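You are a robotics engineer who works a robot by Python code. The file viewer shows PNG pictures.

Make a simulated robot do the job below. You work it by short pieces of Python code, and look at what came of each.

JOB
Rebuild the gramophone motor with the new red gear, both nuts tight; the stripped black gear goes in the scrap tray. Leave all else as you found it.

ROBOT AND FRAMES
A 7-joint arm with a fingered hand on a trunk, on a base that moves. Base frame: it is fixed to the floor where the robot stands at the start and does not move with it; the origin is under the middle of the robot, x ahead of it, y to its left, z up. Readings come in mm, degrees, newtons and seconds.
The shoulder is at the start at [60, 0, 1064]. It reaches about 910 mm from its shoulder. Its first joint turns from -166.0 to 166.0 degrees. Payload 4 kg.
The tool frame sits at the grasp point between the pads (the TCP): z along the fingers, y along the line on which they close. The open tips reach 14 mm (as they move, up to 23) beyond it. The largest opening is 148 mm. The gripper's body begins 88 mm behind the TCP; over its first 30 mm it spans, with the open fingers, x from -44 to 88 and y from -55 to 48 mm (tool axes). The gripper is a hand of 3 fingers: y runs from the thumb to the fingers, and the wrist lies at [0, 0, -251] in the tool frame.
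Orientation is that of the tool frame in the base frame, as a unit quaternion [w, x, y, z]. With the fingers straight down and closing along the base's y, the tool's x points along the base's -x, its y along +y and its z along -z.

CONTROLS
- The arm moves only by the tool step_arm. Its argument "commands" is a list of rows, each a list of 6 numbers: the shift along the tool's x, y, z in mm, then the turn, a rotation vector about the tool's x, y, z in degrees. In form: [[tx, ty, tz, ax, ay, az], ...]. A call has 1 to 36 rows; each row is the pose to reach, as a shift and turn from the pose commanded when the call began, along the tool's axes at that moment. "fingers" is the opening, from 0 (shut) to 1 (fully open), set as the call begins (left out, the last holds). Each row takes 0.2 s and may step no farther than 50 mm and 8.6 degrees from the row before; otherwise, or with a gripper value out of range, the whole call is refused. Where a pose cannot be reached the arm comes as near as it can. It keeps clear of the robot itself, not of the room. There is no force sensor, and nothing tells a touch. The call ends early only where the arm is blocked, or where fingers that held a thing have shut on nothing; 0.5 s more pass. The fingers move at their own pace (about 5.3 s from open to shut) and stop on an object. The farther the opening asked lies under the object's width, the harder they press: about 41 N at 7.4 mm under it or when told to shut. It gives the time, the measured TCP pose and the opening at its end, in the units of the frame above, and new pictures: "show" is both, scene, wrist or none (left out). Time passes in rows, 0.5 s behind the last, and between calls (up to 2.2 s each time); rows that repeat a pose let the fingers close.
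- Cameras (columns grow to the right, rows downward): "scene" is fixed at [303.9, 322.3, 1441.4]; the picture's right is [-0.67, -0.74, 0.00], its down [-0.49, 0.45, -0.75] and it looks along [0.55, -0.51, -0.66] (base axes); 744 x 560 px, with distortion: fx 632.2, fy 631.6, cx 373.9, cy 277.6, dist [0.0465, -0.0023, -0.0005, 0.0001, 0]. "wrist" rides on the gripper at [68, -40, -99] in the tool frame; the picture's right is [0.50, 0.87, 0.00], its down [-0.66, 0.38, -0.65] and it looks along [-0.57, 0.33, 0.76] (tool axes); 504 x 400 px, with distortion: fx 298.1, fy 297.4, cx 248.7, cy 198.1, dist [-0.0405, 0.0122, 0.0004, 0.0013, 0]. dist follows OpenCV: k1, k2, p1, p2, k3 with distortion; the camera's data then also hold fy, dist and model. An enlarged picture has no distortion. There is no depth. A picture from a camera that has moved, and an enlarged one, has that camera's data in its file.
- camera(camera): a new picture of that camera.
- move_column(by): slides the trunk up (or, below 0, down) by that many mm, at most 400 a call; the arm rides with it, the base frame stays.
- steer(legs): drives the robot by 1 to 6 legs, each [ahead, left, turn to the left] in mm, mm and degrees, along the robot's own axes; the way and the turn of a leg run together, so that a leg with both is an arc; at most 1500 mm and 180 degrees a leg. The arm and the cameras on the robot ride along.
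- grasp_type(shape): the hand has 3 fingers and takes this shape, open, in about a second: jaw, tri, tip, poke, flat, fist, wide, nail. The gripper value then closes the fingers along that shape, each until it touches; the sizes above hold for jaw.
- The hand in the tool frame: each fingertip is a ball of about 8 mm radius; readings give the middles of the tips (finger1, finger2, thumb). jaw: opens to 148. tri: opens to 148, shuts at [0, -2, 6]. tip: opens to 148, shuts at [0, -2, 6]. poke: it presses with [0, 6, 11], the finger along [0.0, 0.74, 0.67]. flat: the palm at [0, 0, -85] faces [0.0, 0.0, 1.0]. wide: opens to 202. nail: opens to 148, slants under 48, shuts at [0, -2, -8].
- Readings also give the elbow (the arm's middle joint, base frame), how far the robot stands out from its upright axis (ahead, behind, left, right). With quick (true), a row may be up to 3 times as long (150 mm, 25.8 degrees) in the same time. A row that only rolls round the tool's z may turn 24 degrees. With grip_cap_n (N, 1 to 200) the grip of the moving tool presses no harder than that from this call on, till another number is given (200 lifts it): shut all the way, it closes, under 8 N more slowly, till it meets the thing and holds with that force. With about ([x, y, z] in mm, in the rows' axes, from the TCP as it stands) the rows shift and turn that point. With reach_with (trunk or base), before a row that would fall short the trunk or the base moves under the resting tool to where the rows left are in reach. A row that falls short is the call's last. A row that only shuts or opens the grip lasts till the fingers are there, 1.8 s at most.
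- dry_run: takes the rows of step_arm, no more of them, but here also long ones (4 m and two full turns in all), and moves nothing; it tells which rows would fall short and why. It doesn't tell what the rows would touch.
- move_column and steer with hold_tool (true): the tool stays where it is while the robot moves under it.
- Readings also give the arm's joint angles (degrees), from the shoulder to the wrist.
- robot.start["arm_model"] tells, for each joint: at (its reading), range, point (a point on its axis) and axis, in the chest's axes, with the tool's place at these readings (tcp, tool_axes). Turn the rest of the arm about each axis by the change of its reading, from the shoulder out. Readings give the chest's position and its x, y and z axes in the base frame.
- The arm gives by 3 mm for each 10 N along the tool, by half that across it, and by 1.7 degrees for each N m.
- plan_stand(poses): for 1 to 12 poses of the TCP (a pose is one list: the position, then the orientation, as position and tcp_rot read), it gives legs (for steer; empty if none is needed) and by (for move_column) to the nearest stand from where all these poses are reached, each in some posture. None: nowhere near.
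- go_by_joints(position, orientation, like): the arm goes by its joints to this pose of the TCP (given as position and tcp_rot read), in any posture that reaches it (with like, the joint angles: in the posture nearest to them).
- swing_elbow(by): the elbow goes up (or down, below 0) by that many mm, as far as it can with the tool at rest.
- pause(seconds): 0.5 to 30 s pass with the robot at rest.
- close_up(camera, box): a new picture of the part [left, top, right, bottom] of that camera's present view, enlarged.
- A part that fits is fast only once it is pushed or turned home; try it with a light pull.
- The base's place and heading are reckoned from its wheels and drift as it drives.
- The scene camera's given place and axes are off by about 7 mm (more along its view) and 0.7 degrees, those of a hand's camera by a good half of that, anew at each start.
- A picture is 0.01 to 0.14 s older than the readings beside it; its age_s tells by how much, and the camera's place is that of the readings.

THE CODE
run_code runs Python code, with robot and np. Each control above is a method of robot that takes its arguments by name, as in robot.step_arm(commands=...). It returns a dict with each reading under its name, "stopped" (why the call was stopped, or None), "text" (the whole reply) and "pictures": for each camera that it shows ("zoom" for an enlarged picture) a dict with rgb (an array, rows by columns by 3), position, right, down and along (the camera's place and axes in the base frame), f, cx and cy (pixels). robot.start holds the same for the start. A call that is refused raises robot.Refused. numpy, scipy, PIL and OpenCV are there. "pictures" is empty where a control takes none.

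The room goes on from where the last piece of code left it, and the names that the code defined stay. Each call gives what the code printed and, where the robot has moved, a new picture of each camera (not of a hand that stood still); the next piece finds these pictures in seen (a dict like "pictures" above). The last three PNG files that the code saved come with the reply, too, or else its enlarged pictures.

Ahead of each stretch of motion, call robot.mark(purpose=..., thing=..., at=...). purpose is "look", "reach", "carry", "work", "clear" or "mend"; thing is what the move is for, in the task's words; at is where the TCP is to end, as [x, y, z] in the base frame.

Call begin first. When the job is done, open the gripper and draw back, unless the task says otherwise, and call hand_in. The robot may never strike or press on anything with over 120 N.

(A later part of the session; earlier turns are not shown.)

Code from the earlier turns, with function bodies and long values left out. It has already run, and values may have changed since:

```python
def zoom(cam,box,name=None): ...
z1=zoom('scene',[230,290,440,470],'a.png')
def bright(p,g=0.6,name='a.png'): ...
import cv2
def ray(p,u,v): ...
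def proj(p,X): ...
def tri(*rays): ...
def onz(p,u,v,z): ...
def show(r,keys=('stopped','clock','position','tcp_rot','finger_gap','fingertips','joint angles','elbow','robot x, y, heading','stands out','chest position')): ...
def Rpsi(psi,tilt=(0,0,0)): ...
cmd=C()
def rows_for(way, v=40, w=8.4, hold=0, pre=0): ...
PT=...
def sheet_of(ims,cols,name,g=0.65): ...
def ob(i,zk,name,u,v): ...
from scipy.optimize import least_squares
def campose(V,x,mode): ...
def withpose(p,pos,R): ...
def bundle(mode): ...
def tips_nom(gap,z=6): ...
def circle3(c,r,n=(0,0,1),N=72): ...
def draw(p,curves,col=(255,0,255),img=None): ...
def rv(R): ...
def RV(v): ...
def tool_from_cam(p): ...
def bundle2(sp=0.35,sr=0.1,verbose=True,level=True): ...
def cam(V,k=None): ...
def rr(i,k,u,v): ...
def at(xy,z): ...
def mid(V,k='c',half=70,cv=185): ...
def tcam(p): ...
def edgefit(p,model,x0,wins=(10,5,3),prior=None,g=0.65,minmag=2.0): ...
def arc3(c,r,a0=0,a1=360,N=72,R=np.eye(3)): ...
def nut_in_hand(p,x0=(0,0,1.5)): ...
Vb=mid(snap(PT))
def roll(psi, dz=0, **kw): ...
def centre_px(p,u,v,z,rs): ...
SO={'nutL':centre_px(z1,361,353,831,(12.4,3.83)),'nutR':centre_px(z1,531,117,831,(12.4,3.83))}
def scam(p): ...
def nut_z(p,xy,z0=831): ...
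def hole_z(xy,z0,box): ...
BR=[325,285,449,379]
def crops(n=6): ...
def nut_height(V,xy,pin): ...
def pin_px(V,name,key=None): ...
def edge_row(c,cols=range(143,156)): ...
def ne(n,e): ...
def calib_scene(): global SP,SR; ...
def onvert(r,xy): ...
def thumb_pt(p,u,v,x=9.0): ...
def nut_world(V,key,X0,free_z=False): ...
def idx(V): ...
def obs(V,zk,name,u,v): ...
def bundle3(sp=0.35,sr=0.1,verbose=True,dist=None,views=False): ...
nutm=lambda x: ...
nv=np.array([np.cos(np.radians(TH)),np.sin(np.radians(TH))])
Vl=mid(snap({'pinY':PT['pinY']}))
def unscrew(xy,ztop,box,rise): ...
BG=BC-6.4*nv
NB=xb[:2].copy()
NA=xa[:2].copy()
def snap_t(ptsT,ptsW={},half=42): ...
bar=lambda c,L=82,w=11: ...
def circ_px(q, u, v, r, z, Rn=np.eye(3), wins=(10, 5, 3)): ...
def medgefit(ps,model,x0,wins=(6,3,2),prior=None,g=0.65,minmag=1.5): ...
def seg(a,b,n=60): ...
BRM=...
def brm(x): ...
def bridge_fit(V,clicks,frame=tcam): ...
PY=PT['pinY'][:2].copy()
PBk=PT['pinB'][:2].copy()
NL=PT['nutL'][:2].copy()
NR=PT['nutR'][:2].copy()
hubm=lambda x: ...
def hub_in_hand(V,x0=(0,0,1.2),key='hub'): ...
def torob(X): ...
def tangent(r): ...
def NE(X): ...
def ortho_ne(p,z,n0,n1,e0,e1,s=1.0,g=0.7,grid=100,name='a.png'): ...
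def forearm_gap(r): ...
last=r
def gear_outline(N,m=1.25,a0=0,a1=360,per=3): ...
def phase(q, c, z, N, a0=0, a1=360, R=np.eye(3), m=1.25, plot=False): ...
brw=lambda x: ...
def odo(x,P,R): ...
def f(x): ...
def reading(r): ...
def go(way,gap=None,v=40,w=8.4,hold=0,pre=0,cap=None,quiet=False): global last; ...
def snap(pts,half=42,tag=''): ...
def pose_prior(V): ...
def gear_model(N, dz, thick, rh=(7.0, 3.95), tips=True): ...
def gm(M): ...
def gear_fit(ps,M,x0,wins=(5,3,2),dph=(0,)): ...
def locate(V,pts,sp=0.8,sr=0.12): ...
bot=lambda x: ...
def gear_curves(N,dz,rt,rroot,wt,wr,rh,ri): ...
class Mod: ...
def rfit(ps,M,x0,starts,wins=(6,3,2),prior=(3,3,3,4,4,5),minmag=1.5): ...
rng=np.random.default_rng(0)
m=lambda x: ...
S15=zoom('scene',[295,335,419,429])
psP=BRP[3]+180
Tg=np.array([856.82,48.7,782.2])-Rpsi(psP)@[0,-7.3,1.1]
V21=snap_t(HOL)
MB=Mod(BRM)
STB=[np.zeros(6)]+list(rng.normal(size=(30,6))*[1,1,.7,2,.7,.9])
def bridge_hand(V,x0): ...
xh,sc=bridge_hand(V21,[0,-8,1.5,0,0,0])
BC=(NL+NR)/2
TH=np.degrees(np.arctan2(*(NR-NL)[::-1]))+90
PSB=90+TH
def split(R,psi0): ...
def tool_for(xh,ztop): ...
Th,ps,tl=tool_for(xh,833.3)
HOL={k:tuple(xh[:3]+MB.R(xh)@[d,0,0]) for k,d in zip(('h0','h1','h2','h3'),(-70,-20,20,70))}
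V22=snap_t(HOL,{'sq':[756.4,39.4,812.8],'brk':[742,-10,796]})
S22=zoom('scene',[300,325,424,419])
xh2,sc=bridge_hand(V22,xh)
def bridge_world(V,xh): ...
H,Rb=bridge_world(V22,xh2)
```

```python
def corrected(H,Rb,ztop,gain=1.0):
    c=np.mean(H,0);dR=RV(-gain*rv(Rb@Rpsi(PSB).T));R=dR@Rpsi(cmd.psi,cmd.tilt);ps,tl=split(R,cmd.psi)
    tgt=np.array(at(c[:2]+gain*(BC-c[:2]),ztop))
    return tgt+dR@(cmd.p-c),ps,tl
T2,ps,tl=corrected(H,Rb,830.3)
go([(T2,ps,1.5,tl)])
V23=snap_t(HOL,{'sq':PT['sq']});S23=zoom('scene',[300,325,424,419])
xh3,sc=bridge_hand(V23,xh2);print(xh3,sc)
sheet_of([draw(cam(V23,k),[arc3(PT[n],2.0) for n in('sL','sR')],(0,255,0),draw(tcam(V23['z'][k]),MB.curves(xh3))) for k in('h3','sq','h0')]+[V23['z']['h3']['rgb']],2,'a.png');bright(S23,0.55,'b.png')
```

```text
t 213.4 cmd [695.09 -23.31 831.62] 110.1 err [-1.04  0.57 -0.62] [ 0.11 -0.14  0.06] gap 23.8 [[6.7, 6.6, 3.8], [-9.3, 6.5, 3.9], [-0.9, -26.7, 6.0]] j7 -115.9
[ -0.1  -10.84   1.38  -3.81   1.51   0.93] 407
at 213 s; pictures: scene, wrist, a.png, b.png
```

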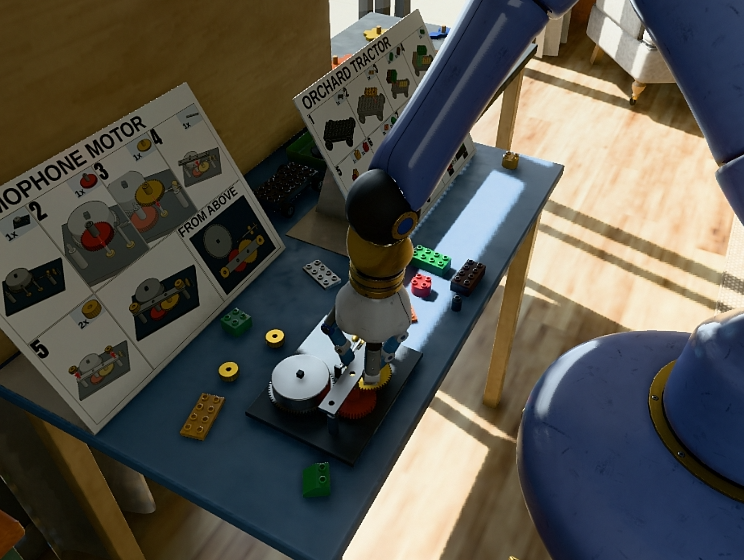

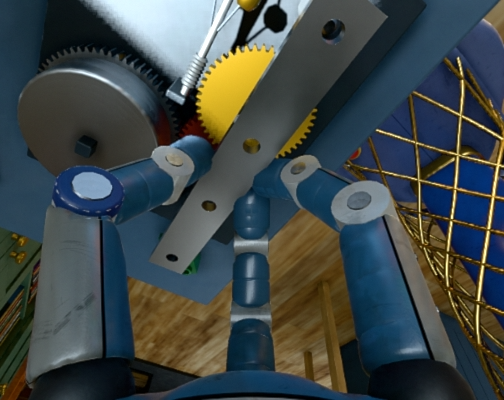

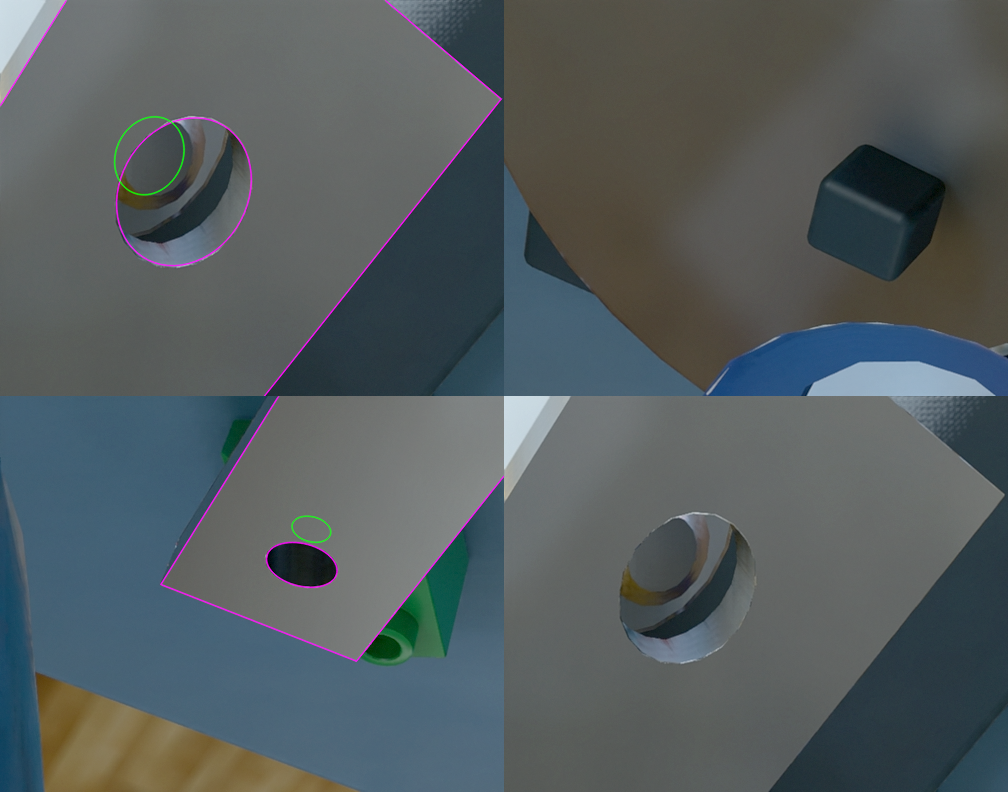

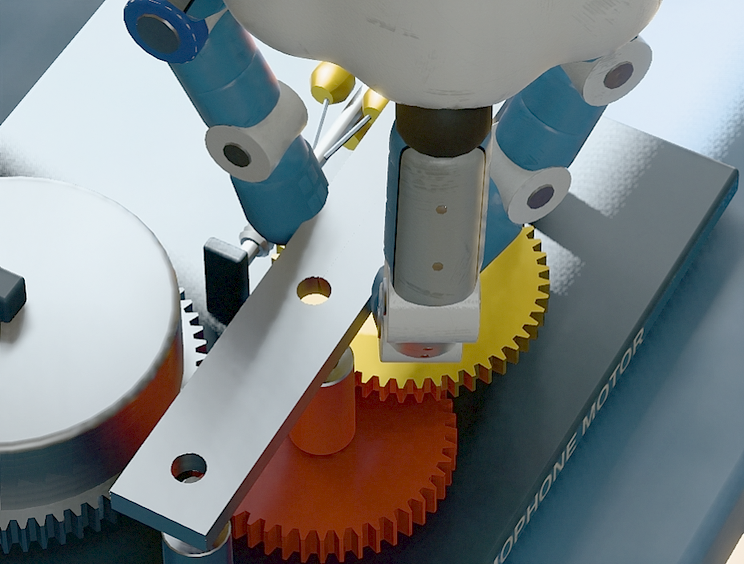

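```python
locate(V23,[('h3',PT['sR'],157,156,2),('sq',PT['sq'],856,234,4)])
H,Rb=bridge_world(V23,xh3)
for h,n in zip(H,('sL','pinB','pinY','sR')): print(n,h-PT[n])
print(rv(Rb@Rpsi(PSB).T))
print('scene h0',onz(scam(S23),188.5,467.5,H[0][2])-PT['sL'],'h1',onz(scam(S23),313.5,291,H[1][2])-PT['pinB'])
V23b=snap_t(HOL);print(bridge_hand(V23b,xh3))
```

```text
tcp-cmd [-0.14  0.79 -0.27] [ 0.07 -0.15 -0.04] cost 1.6 [0.15 0.12 0.42]
sL [0.3  0.37 4.99]
pinB [ 0.09  0.36 11.83]
pinY [-0.06  0.23 13.2 ]
sR [-0.26  0.27  9.93]
[-1.8  -0.98 -0.22]
scene h0 [0.5  0.07 4.99] h1 [ 0.21  0.36 11.83]
(array([ -0.1 , -10.84,   1.38,  -3.85,   1.51,   0.93]), 407)
at 213 s; pictures: 447_zoom.png, 448_zoom.png, 449_zoom.png
```

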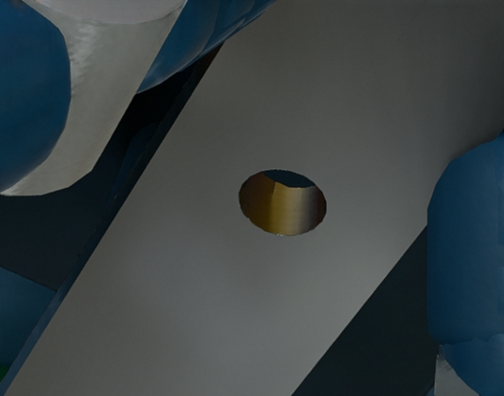

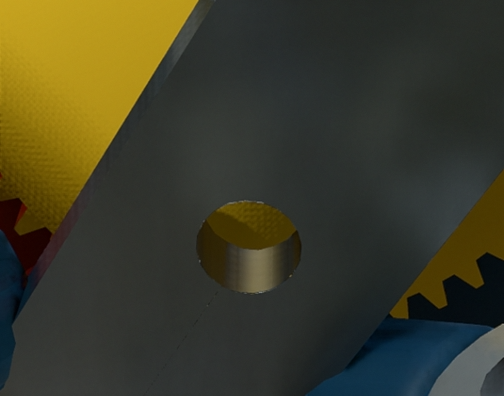

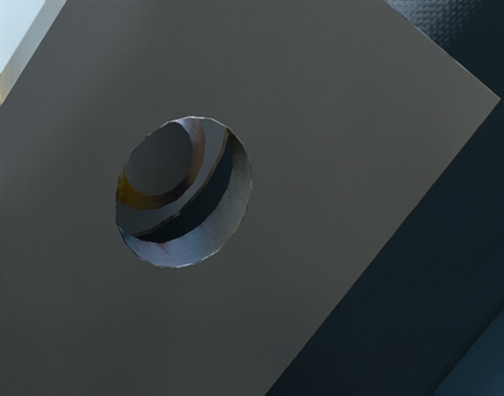

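```python
T3,ps,tl=corrected(H,Rb,829.0,0.55)
robot.mark(purpose='work',thing='bridge',at=at(T3,815))
go([(T3,ps,2,tl),(T3-[0,0,5.5],ps,1.4,tl)])
V24=snap_t(HOL,{'sq':PT['sq']});S24=zoom('scene',[300,325,424,419])
xh4,sc=bridge_hand(V24,xh3);print(xh4,sc)
H,Rb=bridge_world(V24,xh4)
for h,n in zip(H,('sL','pinB','pinY','sR')): print(n,h-PT[n])
print(rv(Rb@Rpsi(PSB).T))
sheet_of([V24['z'][k]['rgb'] for k in HOL],2,'a.png');bright(S24,0.55,'b.png')
```

```text
t 214.6 cmd [695.1  -23.52 824.38] 110.2 err [-1.15 -0.62 -0.68] [-0.42 -0.02 -0.14] gap 23.8 [[6.7, 6.6, 3.8], [-9.3, 6.5, 3.9], [-0.9, -26.7, 6.0]] j7 -116.5
[ -0.13 -10.83   1.47  -3.87   1.41   0.96] 416
sL [-0.06 -1.08 -1.65]
pinB [-0.2  -1.09  4.42]
pinY [-0.3  -1.22  5.16]
sR [-0.44 -1.18  1.11]
[-1.12 -0.22 -0.16]
at 215 s; pictures: scene, wrist, a.png, b.png
```

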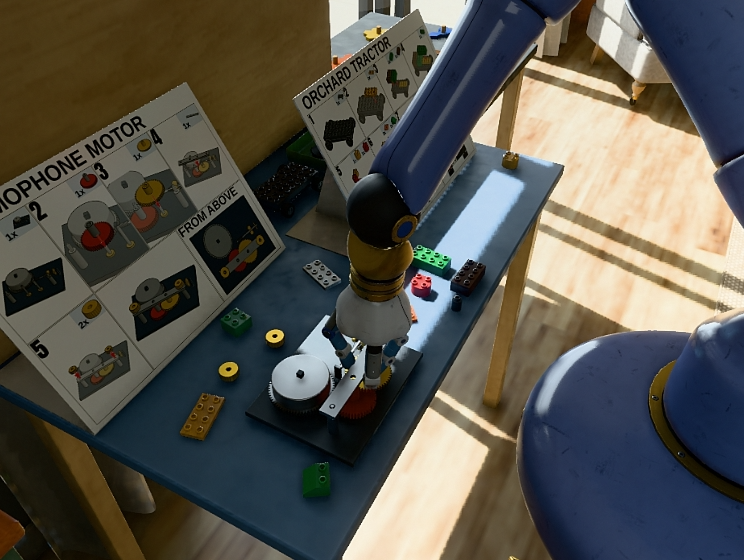

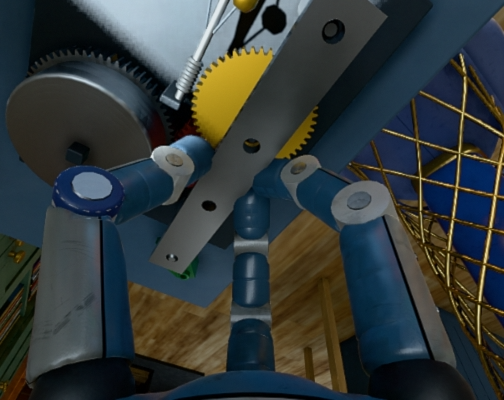

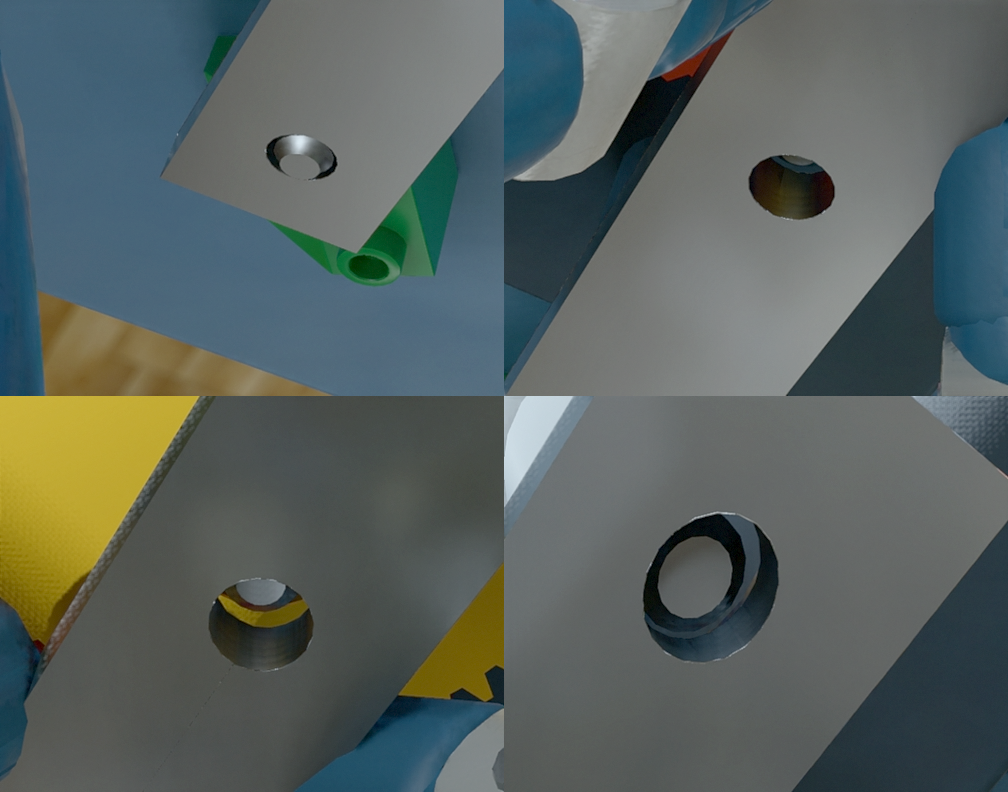

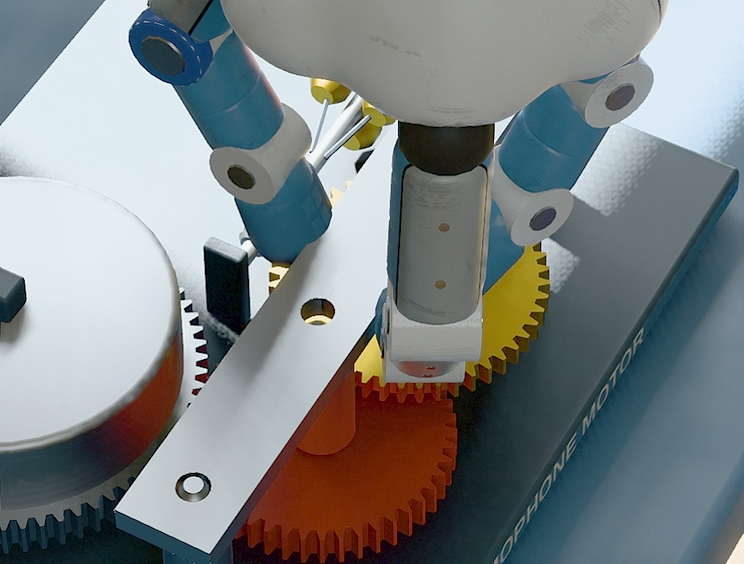

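```python
tl2=cmd.tilt+[0.7,0.2,0]
go([(cmd.p-[0,0,4],None,1.4,tl2),(cmd.p-[0,0,9.4],None,1.4,tl2)])
V25=snap_t(HOL);S25=zoom('scene',[290,310,430,430])
xh5,sc=bridge_hand(V25,xh4);print(xh5,sc)
H,Rb=bridge_world(V25,xh5);print([round(h[2],2) for h in H],rv(Rb@Rpsi(PSB).T))
sheet_of([V25['z'][k]['rgb'] for k in HOL],2,'a.png');sheet_of([draw(scam(S25),brw([*BC,815.3,PSB-180]),(0,255,0))],1,'b.png',0.55)
```

```text
t 216.4 cmd [695.1  -23.52 814.98] 110.2 err [-0.15 -1.31  0.82] [-0.48 -0.1  -0.14] gap 23.9 [[7.7, 6.2, 5.3], [-7.4, 5.9, 4.8], [-0.9, -26.7, 6.0]] j7 -115.7
[  0.03 -10.89   1.2   -4.24   0.77   0.81] 363
[np.float64(815.34), np.float64(815.18), np.float64(815.05), np.float64(814.9)] [0.03 0.47 0.04]
at 216 s; pictures: scene, wrist, a.png, b.png
```

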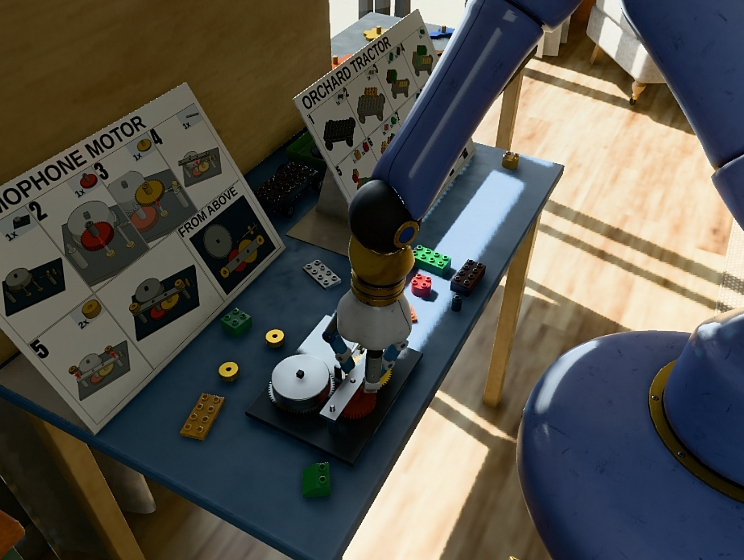

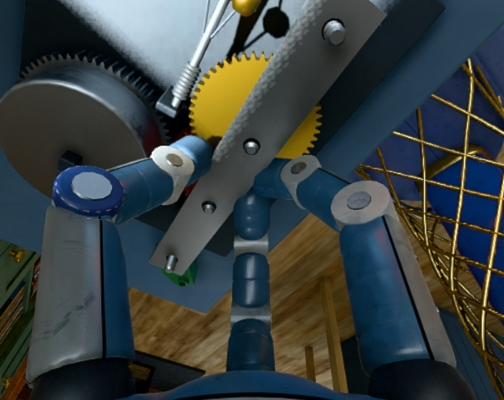

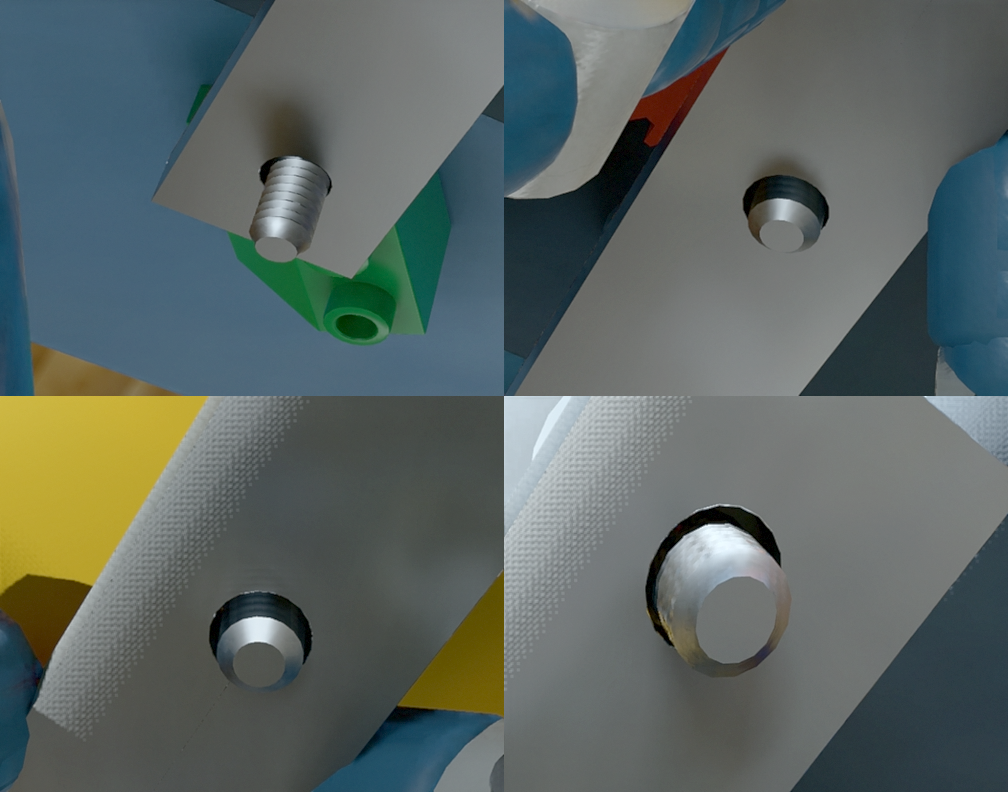

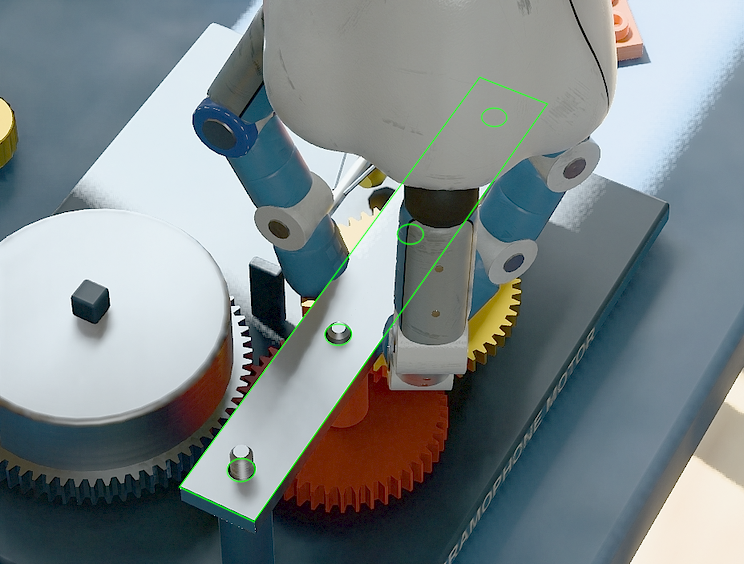

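```python
robot.mark(purpose='clear',thing='bridge',at=at(cmd.p,846))
p0=cmd.p.copy()
go([(at(p0[:2]+1.5*nv,830),None,8),(at(p0[:2]+2*nv,847),None,17)],gap=49,pre=1)
robot.mark(purpose='reach',thing='right nut',at=at(NB,776.5))
go([(at(p0[:2]+[24,5],853),104,25,[0,0,0]),(at(NB-[18,3],846),74,35),(at(NB,803),70,22)],gap=37)
V26=snap({'nut':at(NB,775.3),'nutA':at(NA,775.3)});xb,sc,im=nut_world(V26,'nut',at(NB,775.3),True);e_=pose_prior(V26)[0]-V26['p'];print(xb,sc,e_,xb-e_)
sb=zoom('scene',[230,290,440,470])
sheet_of([im,V26['z']['nutA']['rgb']],2,'a.png');sheet_of([sb['rgb'],(sb['rgb']//2+z1['rgb']//2)],2,'b.png')
```

```text
t 218.9 cmd [696.99 -22.86 847.  ] 110.2 err [-1.04 -0.67 -1.1 ] [-0.36 -0.33 -0.05] gap 49.5 [[27.6, 16.2, 5.8], [-26.8, 15.9, 5.8], [-0.9, -33.0, 5.8]] j7 -120.8
t 220.9 cmd [860.4    7.26 803.  ] 70 err [ 0.23  0.8  -0.2 ] [-0.13  0.19 -0.08] gap 36.1 [[23.1, 12.6, 5.5], [-23.4, 13.5, 6.5], [0.1, -26.6, 5.5]] j7 -111.5
[860.19   7.69 775.67] 0.75 [-0.23  0.54 -0.55] [860.43   7.16 776.22]
at 221 s; pictures: scene, wrist, a.png, b.png
```

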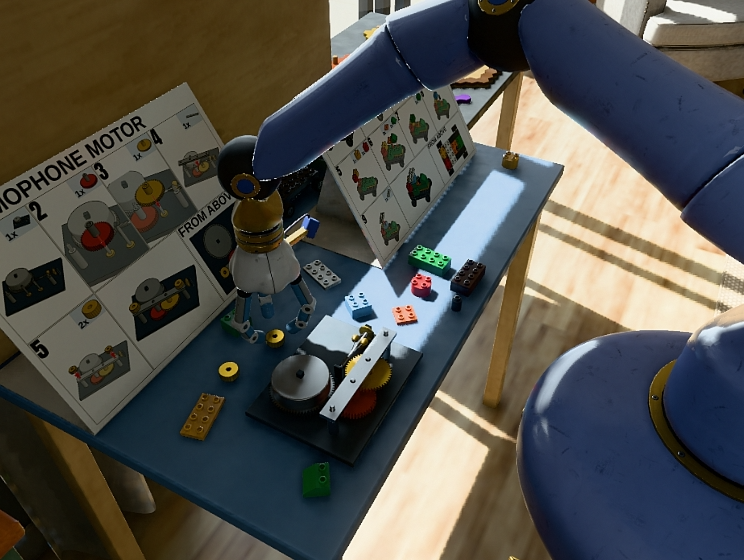

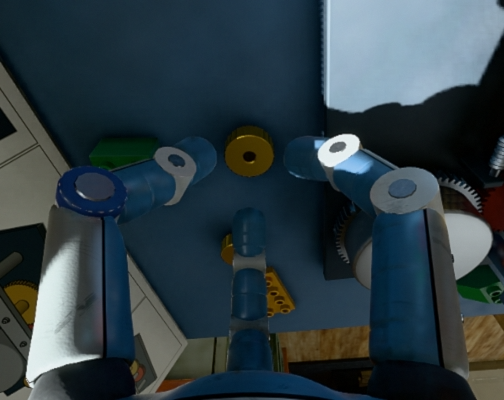

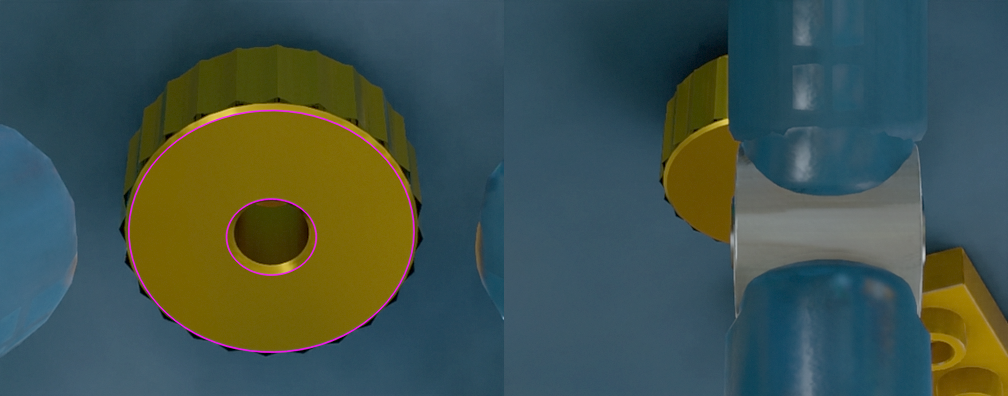

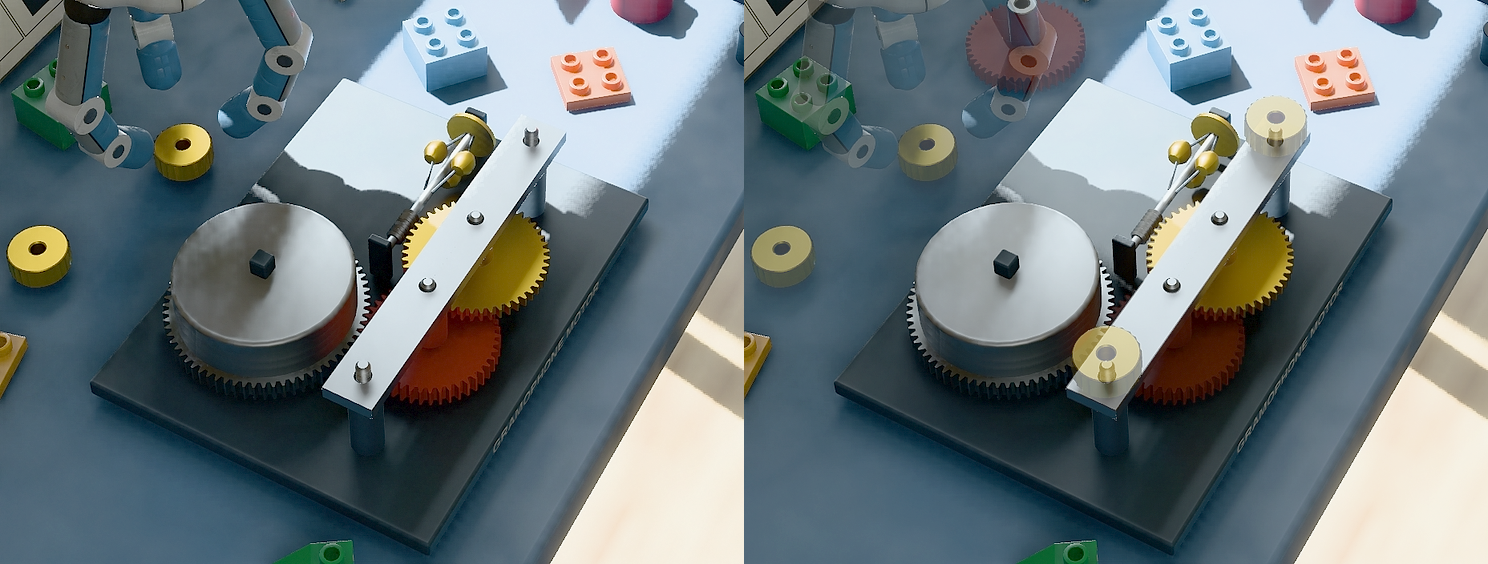

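```python
G=(xb-e_)
go([(at(G,789),None,14),(at(G,G[2]+1.0),None,6)])
go([(None,None)],gap=0,cap=20)
robot.mark(purpose='carry',thing='right nut',at=at(NR,835))
go([(at(G,790),None,6.5),(at(G,830),None,20),(at(G[:2]-[16,10],853),73,30),(at(NR+[12,8],856),84,32),(at(NR,850),85,16),(at(NR,842),85,4)])
def nut_look(box,extra):
    V=mid(snap_t({'nut':(0,0,3)},{k:PT[k] for k in extra}));S=zoom('scene',box);return V,S
V27,S27=nut_look(BR,('pinY','pinB','sL'))
sheet_of([draw(cam(V27,k),[PT[k]] if k in PT else []) for k in V27['z']],3,'a.png',0.55);bright(S27,0.55,'b.png');print(list(V27['z']))
rows,_=rows_for([(at(NR,834),-272)],w=23.9);print(robot.dry_run(commands=rows)['text'])
```

```text
t 222.0 cmd [860.43   7.16 777.22] 70 err [ 0.41 -0.5   1.18] [-0.23  0.12 -0.08] gap 36.1 [[23.1, 12.6, 5.5], [-23.4, 13.5, 6.5], [0.1, -26.6, 5.5]] j7 -111.3
t 223.4 cmd [860.43   7.16 777.22] 70 err [ 0.31 -0.5   1.08] [-0.07  0.09 -0.08] gap 20.2 [[15.8, 9.1, 4.4], [-16.1, 10.3, 4.7], [-0.1, -15.4, 5.1]] j7 -111.3
t 226.2 cmd [728.29 -85.08 842.  ] 85 err [ 1.1   0.76 -0.5 ] [-0.23  0.25 -0.07] gap 19.9 [[15.8, 9.1, 4.4], [-16.1, 10.3, 4.7], [-0.1, -15.4, 5.1]] j7 -115.2
['nut', 'pinY', 'pinB', 'sL', 'c']
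would fall short: row 8, 9, 10, 11, 12 (row 8: joint 7 at its end (1 is at the shoulder); short by 0.0 mm and 103.0 degrees; another posture of the arm reaches the last pose; with reach_with the robot looks for a place from which the rows are in reach)
fingertips at the last pose, as now bent (base frame): [[717.0, -95.0, 829.0], [718.0, -63.0, 829.0], [742.0, -80.0, 829.0]]
at 226 s; pictures: scene, wrist, a.png, b.png
```

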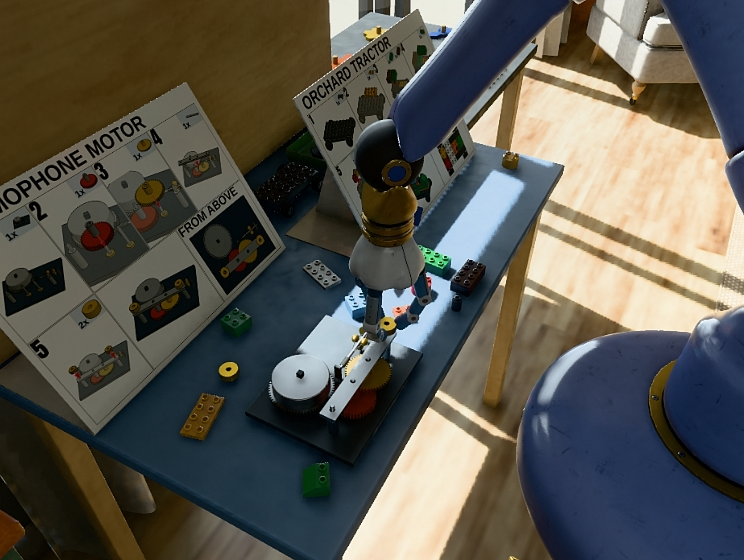

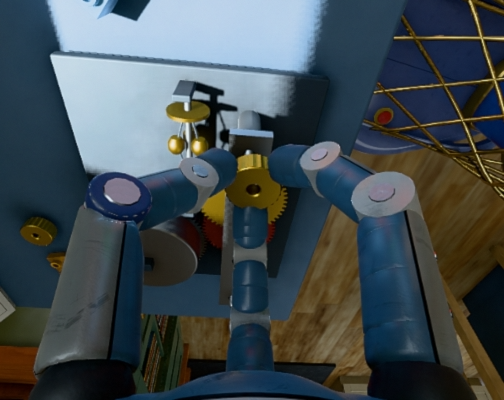

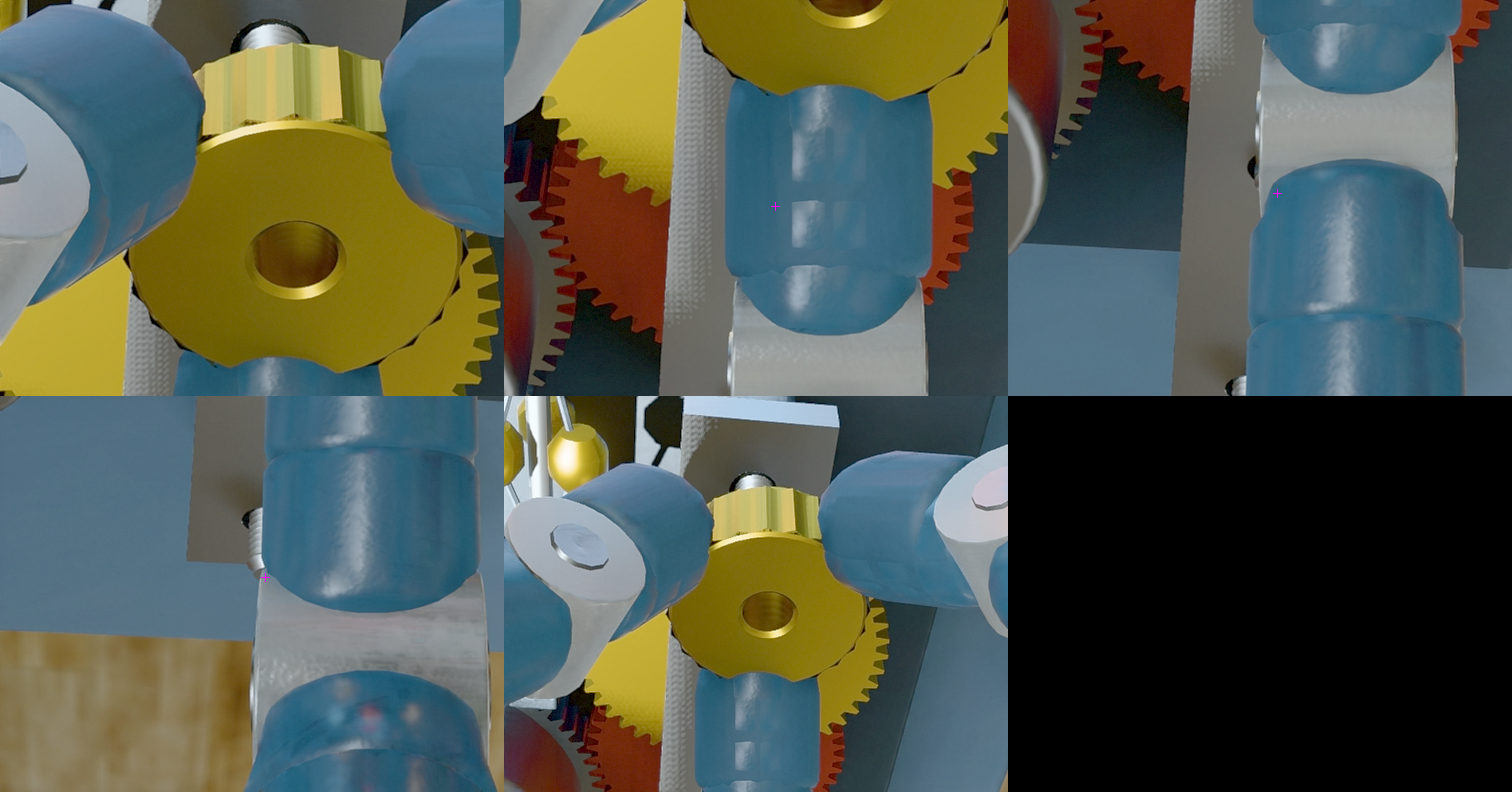

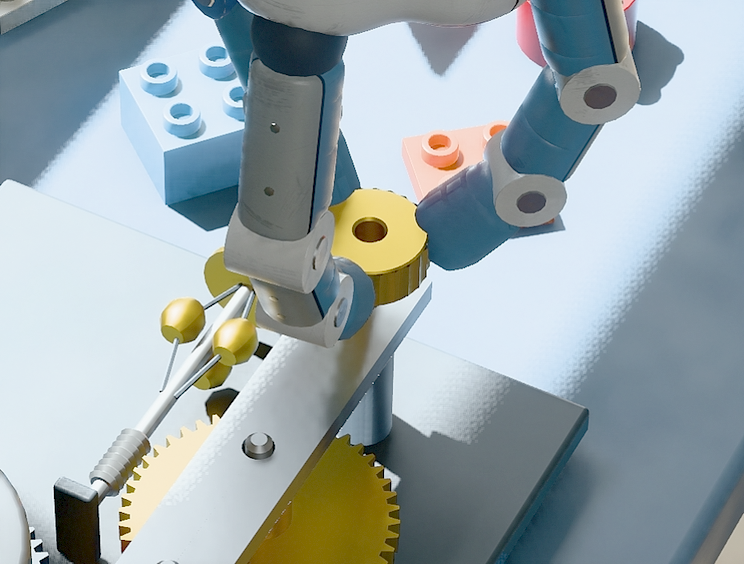

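```python
print(robot.dry_run(commands=[[0,0,8*i/15,0,0,357*i/15] for i in range(1,16)])['text'])
MN=Mod([arc3([0,0,0],12.57,N=120),arc3([0,0,0],3.96,N=60),arc3([0,0,-0.75],3.22,N=40)])
STN=[np.zeros(6)]+list(rng.normal(size=(30,6))*[.8,.8,.8,2,2,0])
def bridge_locate(V,keys):
    o=medgefit([cam(V,k) for k in keys],lambda x:brw([x[0],x[1],x[2],PSB-180]),[*BC,815.3],(12,6,3),prior=[2,2,.7]);print('bridge seen',o,o[0]-[*BC,815.3]);return o[0]-[*BC,815.3]
print('bridge in scene',medgefit([scam(sb)],lambda x:brw([x[0],x[1],815.3,x[2]]),[*BC,PSB-180],(4,2)),BC)
db=bridge_locate(V27,list(V27['z']))
P,R=pose_prior(V27);print('prior',P-V27['p'])
x0=[*(P+R@[0,2,1]),0,0,0]
ow=rfit([cam(V27,'nut'),cam(V27,'c')],MN,x0,STN,wins=(12,6,3,2),prior=(3,3,3,6,6,.1));print('wrist',ow,'in hand',R.T@(ow[0][:3]-P))
print('ref level nut',rfit([cam(Vl,'c')],MN,[*PT['nutR'],0,0,0],STN,wins=(12,6,3,2),prior=(3,3,3,6,6,.1)),rfit([cam(Vb,'c'),cam(Vb,'nutL')],MN,[*PT['nutL'],0,0,0],STN,wins=(12,6,3,2),prior=(3,3,3,6,6,.1)))
uv,_,sc=circ_px(scam(S27),369,229,4,ow[0][2],wins=(4,2));uw=proj(cam(V27,'nut'),ow[0][:3])[0]
X,e=tri(ray(scam(S27),*uv),ray(cam(V27,'nut'),*uw));print('two cams',X,e,X[:2]-NR)
sheet_of([cv2.resize(draw(cam(V27,k),MN.curves(ow[0])+[c@MN.R(ow[0]).T+ow[0][:3] for c in[arc3([0,0,-14.3],13.3)]]+brw([*BC,815.3,PSB-180]),(0,255,0)),None,fx=1.5,fy=1.5) for k in('nut','c')],2,'a.png',0.55)
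```

```text
every row is in reach
fingertips at the last pose, as now bent (base frame): [[717.0, -95.0, 829.0], [718.0, -63.0, 829.0], [742.0, -80.0, 829.0]]
bridge in scene (array([705.67, -19.26, -70.6 ]), 584, 591) [705.15 -19.01]
bridge seen (array([705.43, -19.01, 814.89]), 417, 605) [ 0.27 -0.01 -0.41]
prior [ 0.    0.31 -0.01]
wrist (array([726.91, -86.11, 843.24,  -2.  ,  -1.09,  -0.  ]), 229) in hand [ 1.47  1.26 -1.25]
ref level nut (array([729.84, -86.92, 833.17,  -1.08,  -2.14,  -0.  ]), 130) (array([682.29,  46.8 , 830.8 ,   0.18,  -0.14,   0.  ]), 274)
two cams [726.01 -83.85 840.36] [0.21, 0.21] [-2.28  1.23]
at 226 s; pictures: scene, wrist, a.png
```

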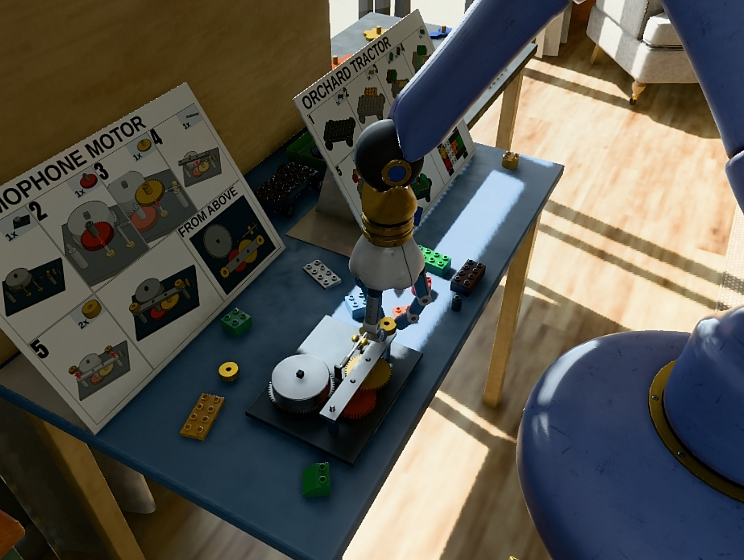

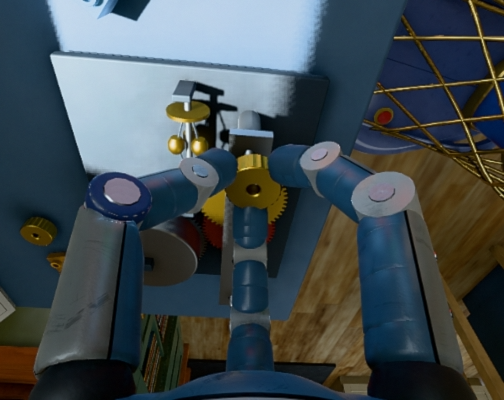

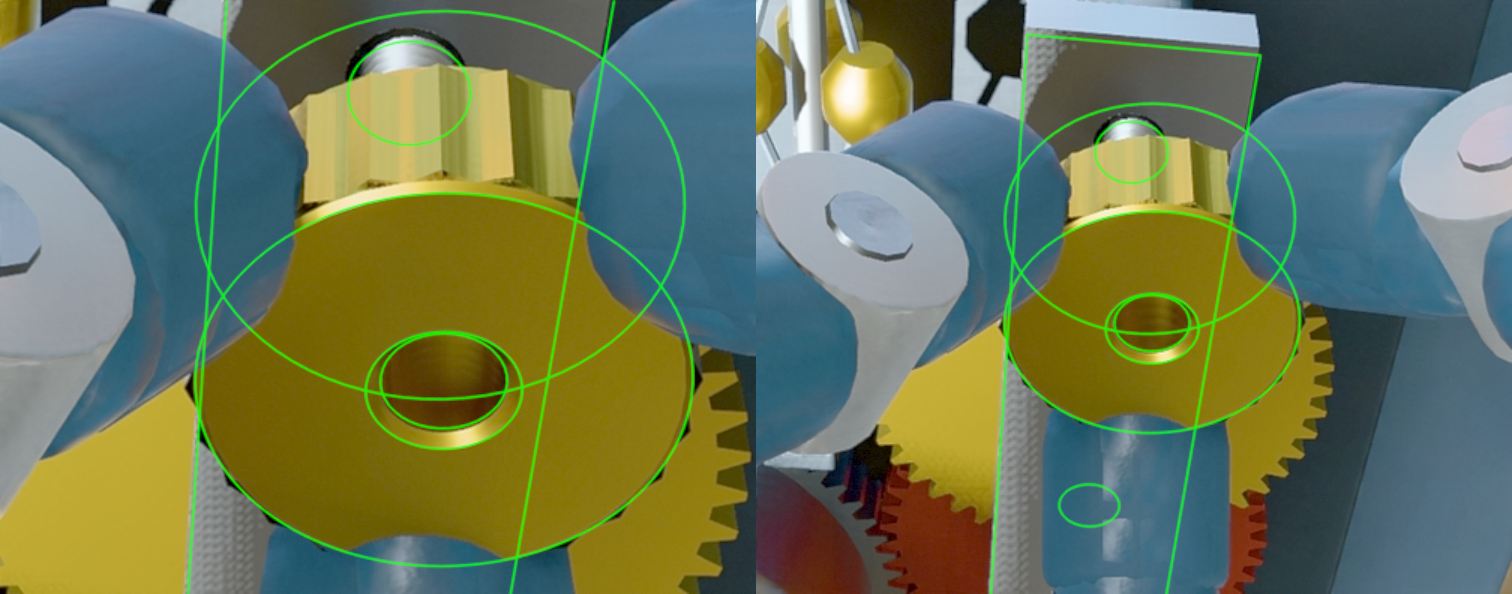

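```python
def orbit(xy,h,z0,z1,psi1,n=15):
    ps=np.linspace(cmd.psi,psi1,n+1)[1:];zs=np.linspace(z0,z1,n+1)[1:]
    return [(at(xy-(Rpsi(a)@[h[0],h[1],0])[:2],z),a) for a,z in zip(ps,zs)]
A1,A0=85,-272
h=np.array([-0.55,2.2]);NRc=NR+[0.0,-0.2]
T0=NRc-(Rpsi(85)@[*h,0])[:2]
go([(at(T0,841),None,2.5),(at(T0,834.6),None,1.6)])
V28,S28=nut_look(BR,())
def nut2(V,S,xy,z0):
    u,v=proj(scam(S),at(xy,z0))[0];best=None
    for dv in(0,-5,5,-10,10):
        o=circ_px(scam(S),u,v+dv,4,z0,wins=(4,3,2))
        if 3.1<o[1]<4.3 and(best is None or o[2]>best[2]): best=o
    X=onvert(ray(scam(S),*best[0]),xy);return np.round(X-[*xy,0],2),round(best[1],2),round(best[2],2)
print('start ref',onvert(ray(scam(z1),*SO['nutR'][0]),NR),onvert(ray(scam(z1),*SO['nutL'][0]),NL))
print(nut2(V28,S28,NR,834.5),hole_z(NR,834,BR)[0]);CROPS=[hole_z(NR,834,BR)[1]]
sheet_of([V27['z']['c']['rgb'],V28['z']['c']['rgb']],2,'a.png',0.55);bright(S28,0.55,'b.png')
```

```text
t 227.6 cmd [730.43 -86.02 834.6 ] 85 err [1.05 1.1  0.8 ] [-0.23  0.25 -0.07] gap 20.1 [[15.8, 9.1, 4.4], [-16.1, 10.3, 4.7], [-0.1, -15.4, 5.1]] j7 -114.8
start ref [728.48 -84.88 830.35] [681.86  46.85 830.29]
(array([  0.1 ,   0.1 , 834.28]), np.float64(3.92), 1.0) (834.29, 0.85)
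at 228 s; pictures: scene, wrist, a.png, b.png
```

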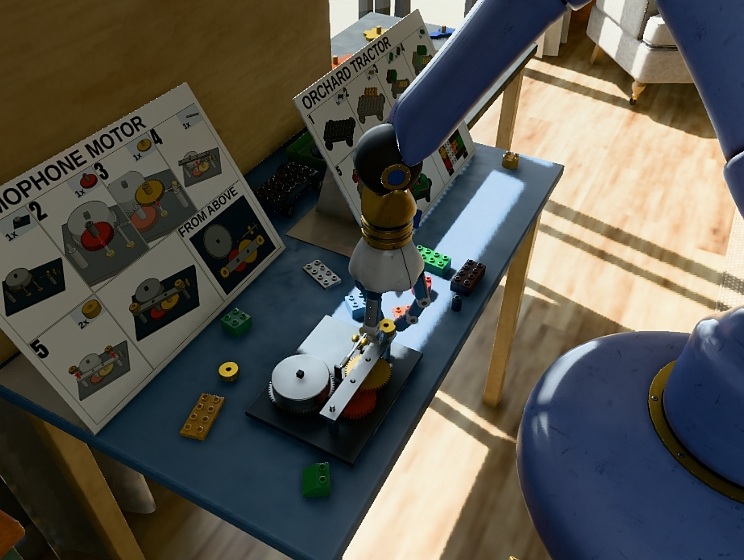

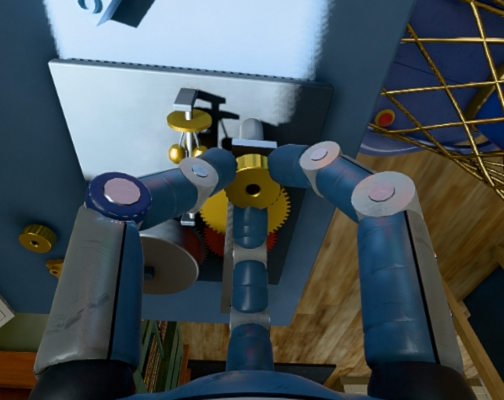

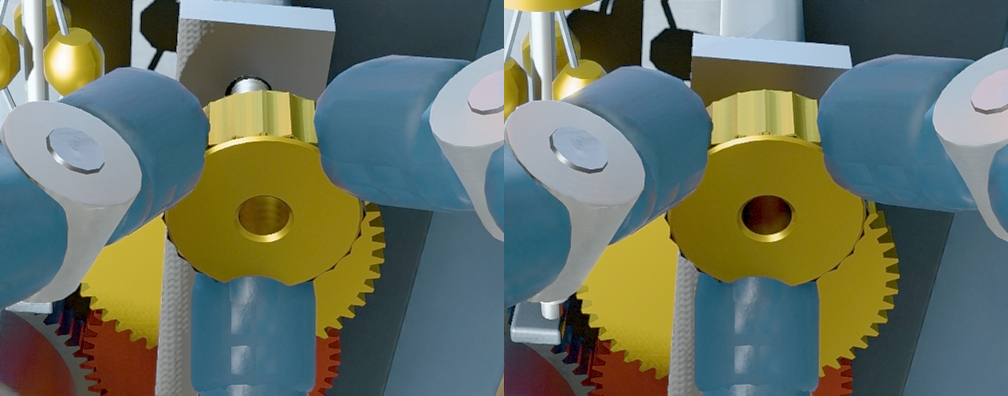

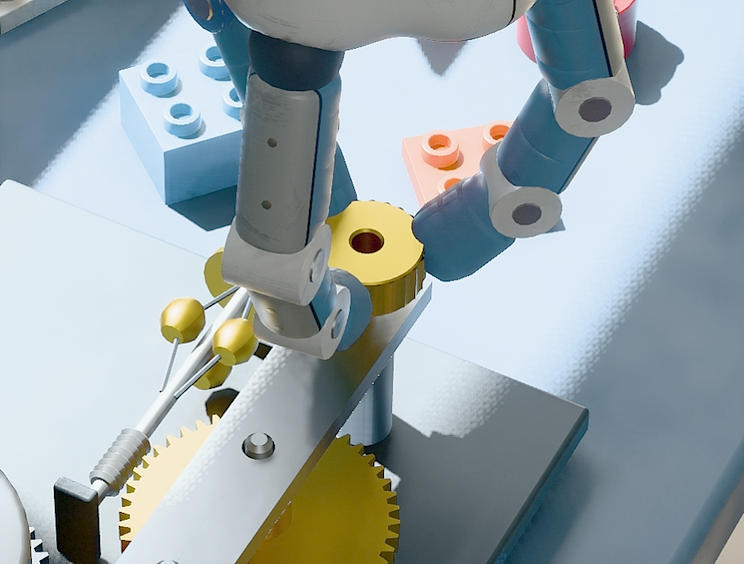

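```python
robot.mark(purpose='work',thing='right nut',at=at(NR,831.5))
try:
    go(orbit(NRc,h,834.6,833.6,A0),w=23.9)
except robot.Refused as e:
    print('refused',e)
    go(orbit(NRc,h,834.6,833.9,cmd.psi-238,29),w=8.4)
V29,S29=nut_look(BR,());print(nut2(V29,S29,NR,833.3));show(last)
sheet_of([V28['z']['c']['rgb'],V29['z']['c']['rgb']],2,'a.png',0.55);bright(S29,0.55,'b.png')
```

```text
t 231.1 cmd [730.47 -85.9  833.6 ] -272.0 err [ 0.42 -0.71  0.  ] [-0.24 -0.08 -0.24] gap 20.4 [[16.2, 8.5, 4.8], [-16.1, 8.6, 4.8], [0.2, -14.4, 6.1]] j7 149.1
(array([  0.1,   0.1, 833.3]), np.float64(3.91), 1.0)
{'stopped': None, 'clock': 231.1, 'position': [729.5, -81.0, 833.6], 'tcp_rot': [-0.001, -0.693, 0.721, -0.002], 'finger_gap': 20.4, 'fingertips': [[16.2, 8.5, 4.8], [-16.1, 8.6, 4.8], [0.2, -14.4, 6.1]], 'joint angles': [-21.7, 46.8, -29.1, 117.2, 47.7, 28.2, 149.1], 'elbow': [568.8, -6.9, 1355.2], 'robot x, y, heading': [271.0, -138.6, 10.0], 'stands out': [522.0, 325.0, 338.0, 293.0], 'chest position': [271.3, -140.8, 1150.7]}
at 231 s; pictures: scene, wrist, a.png, b.png
```

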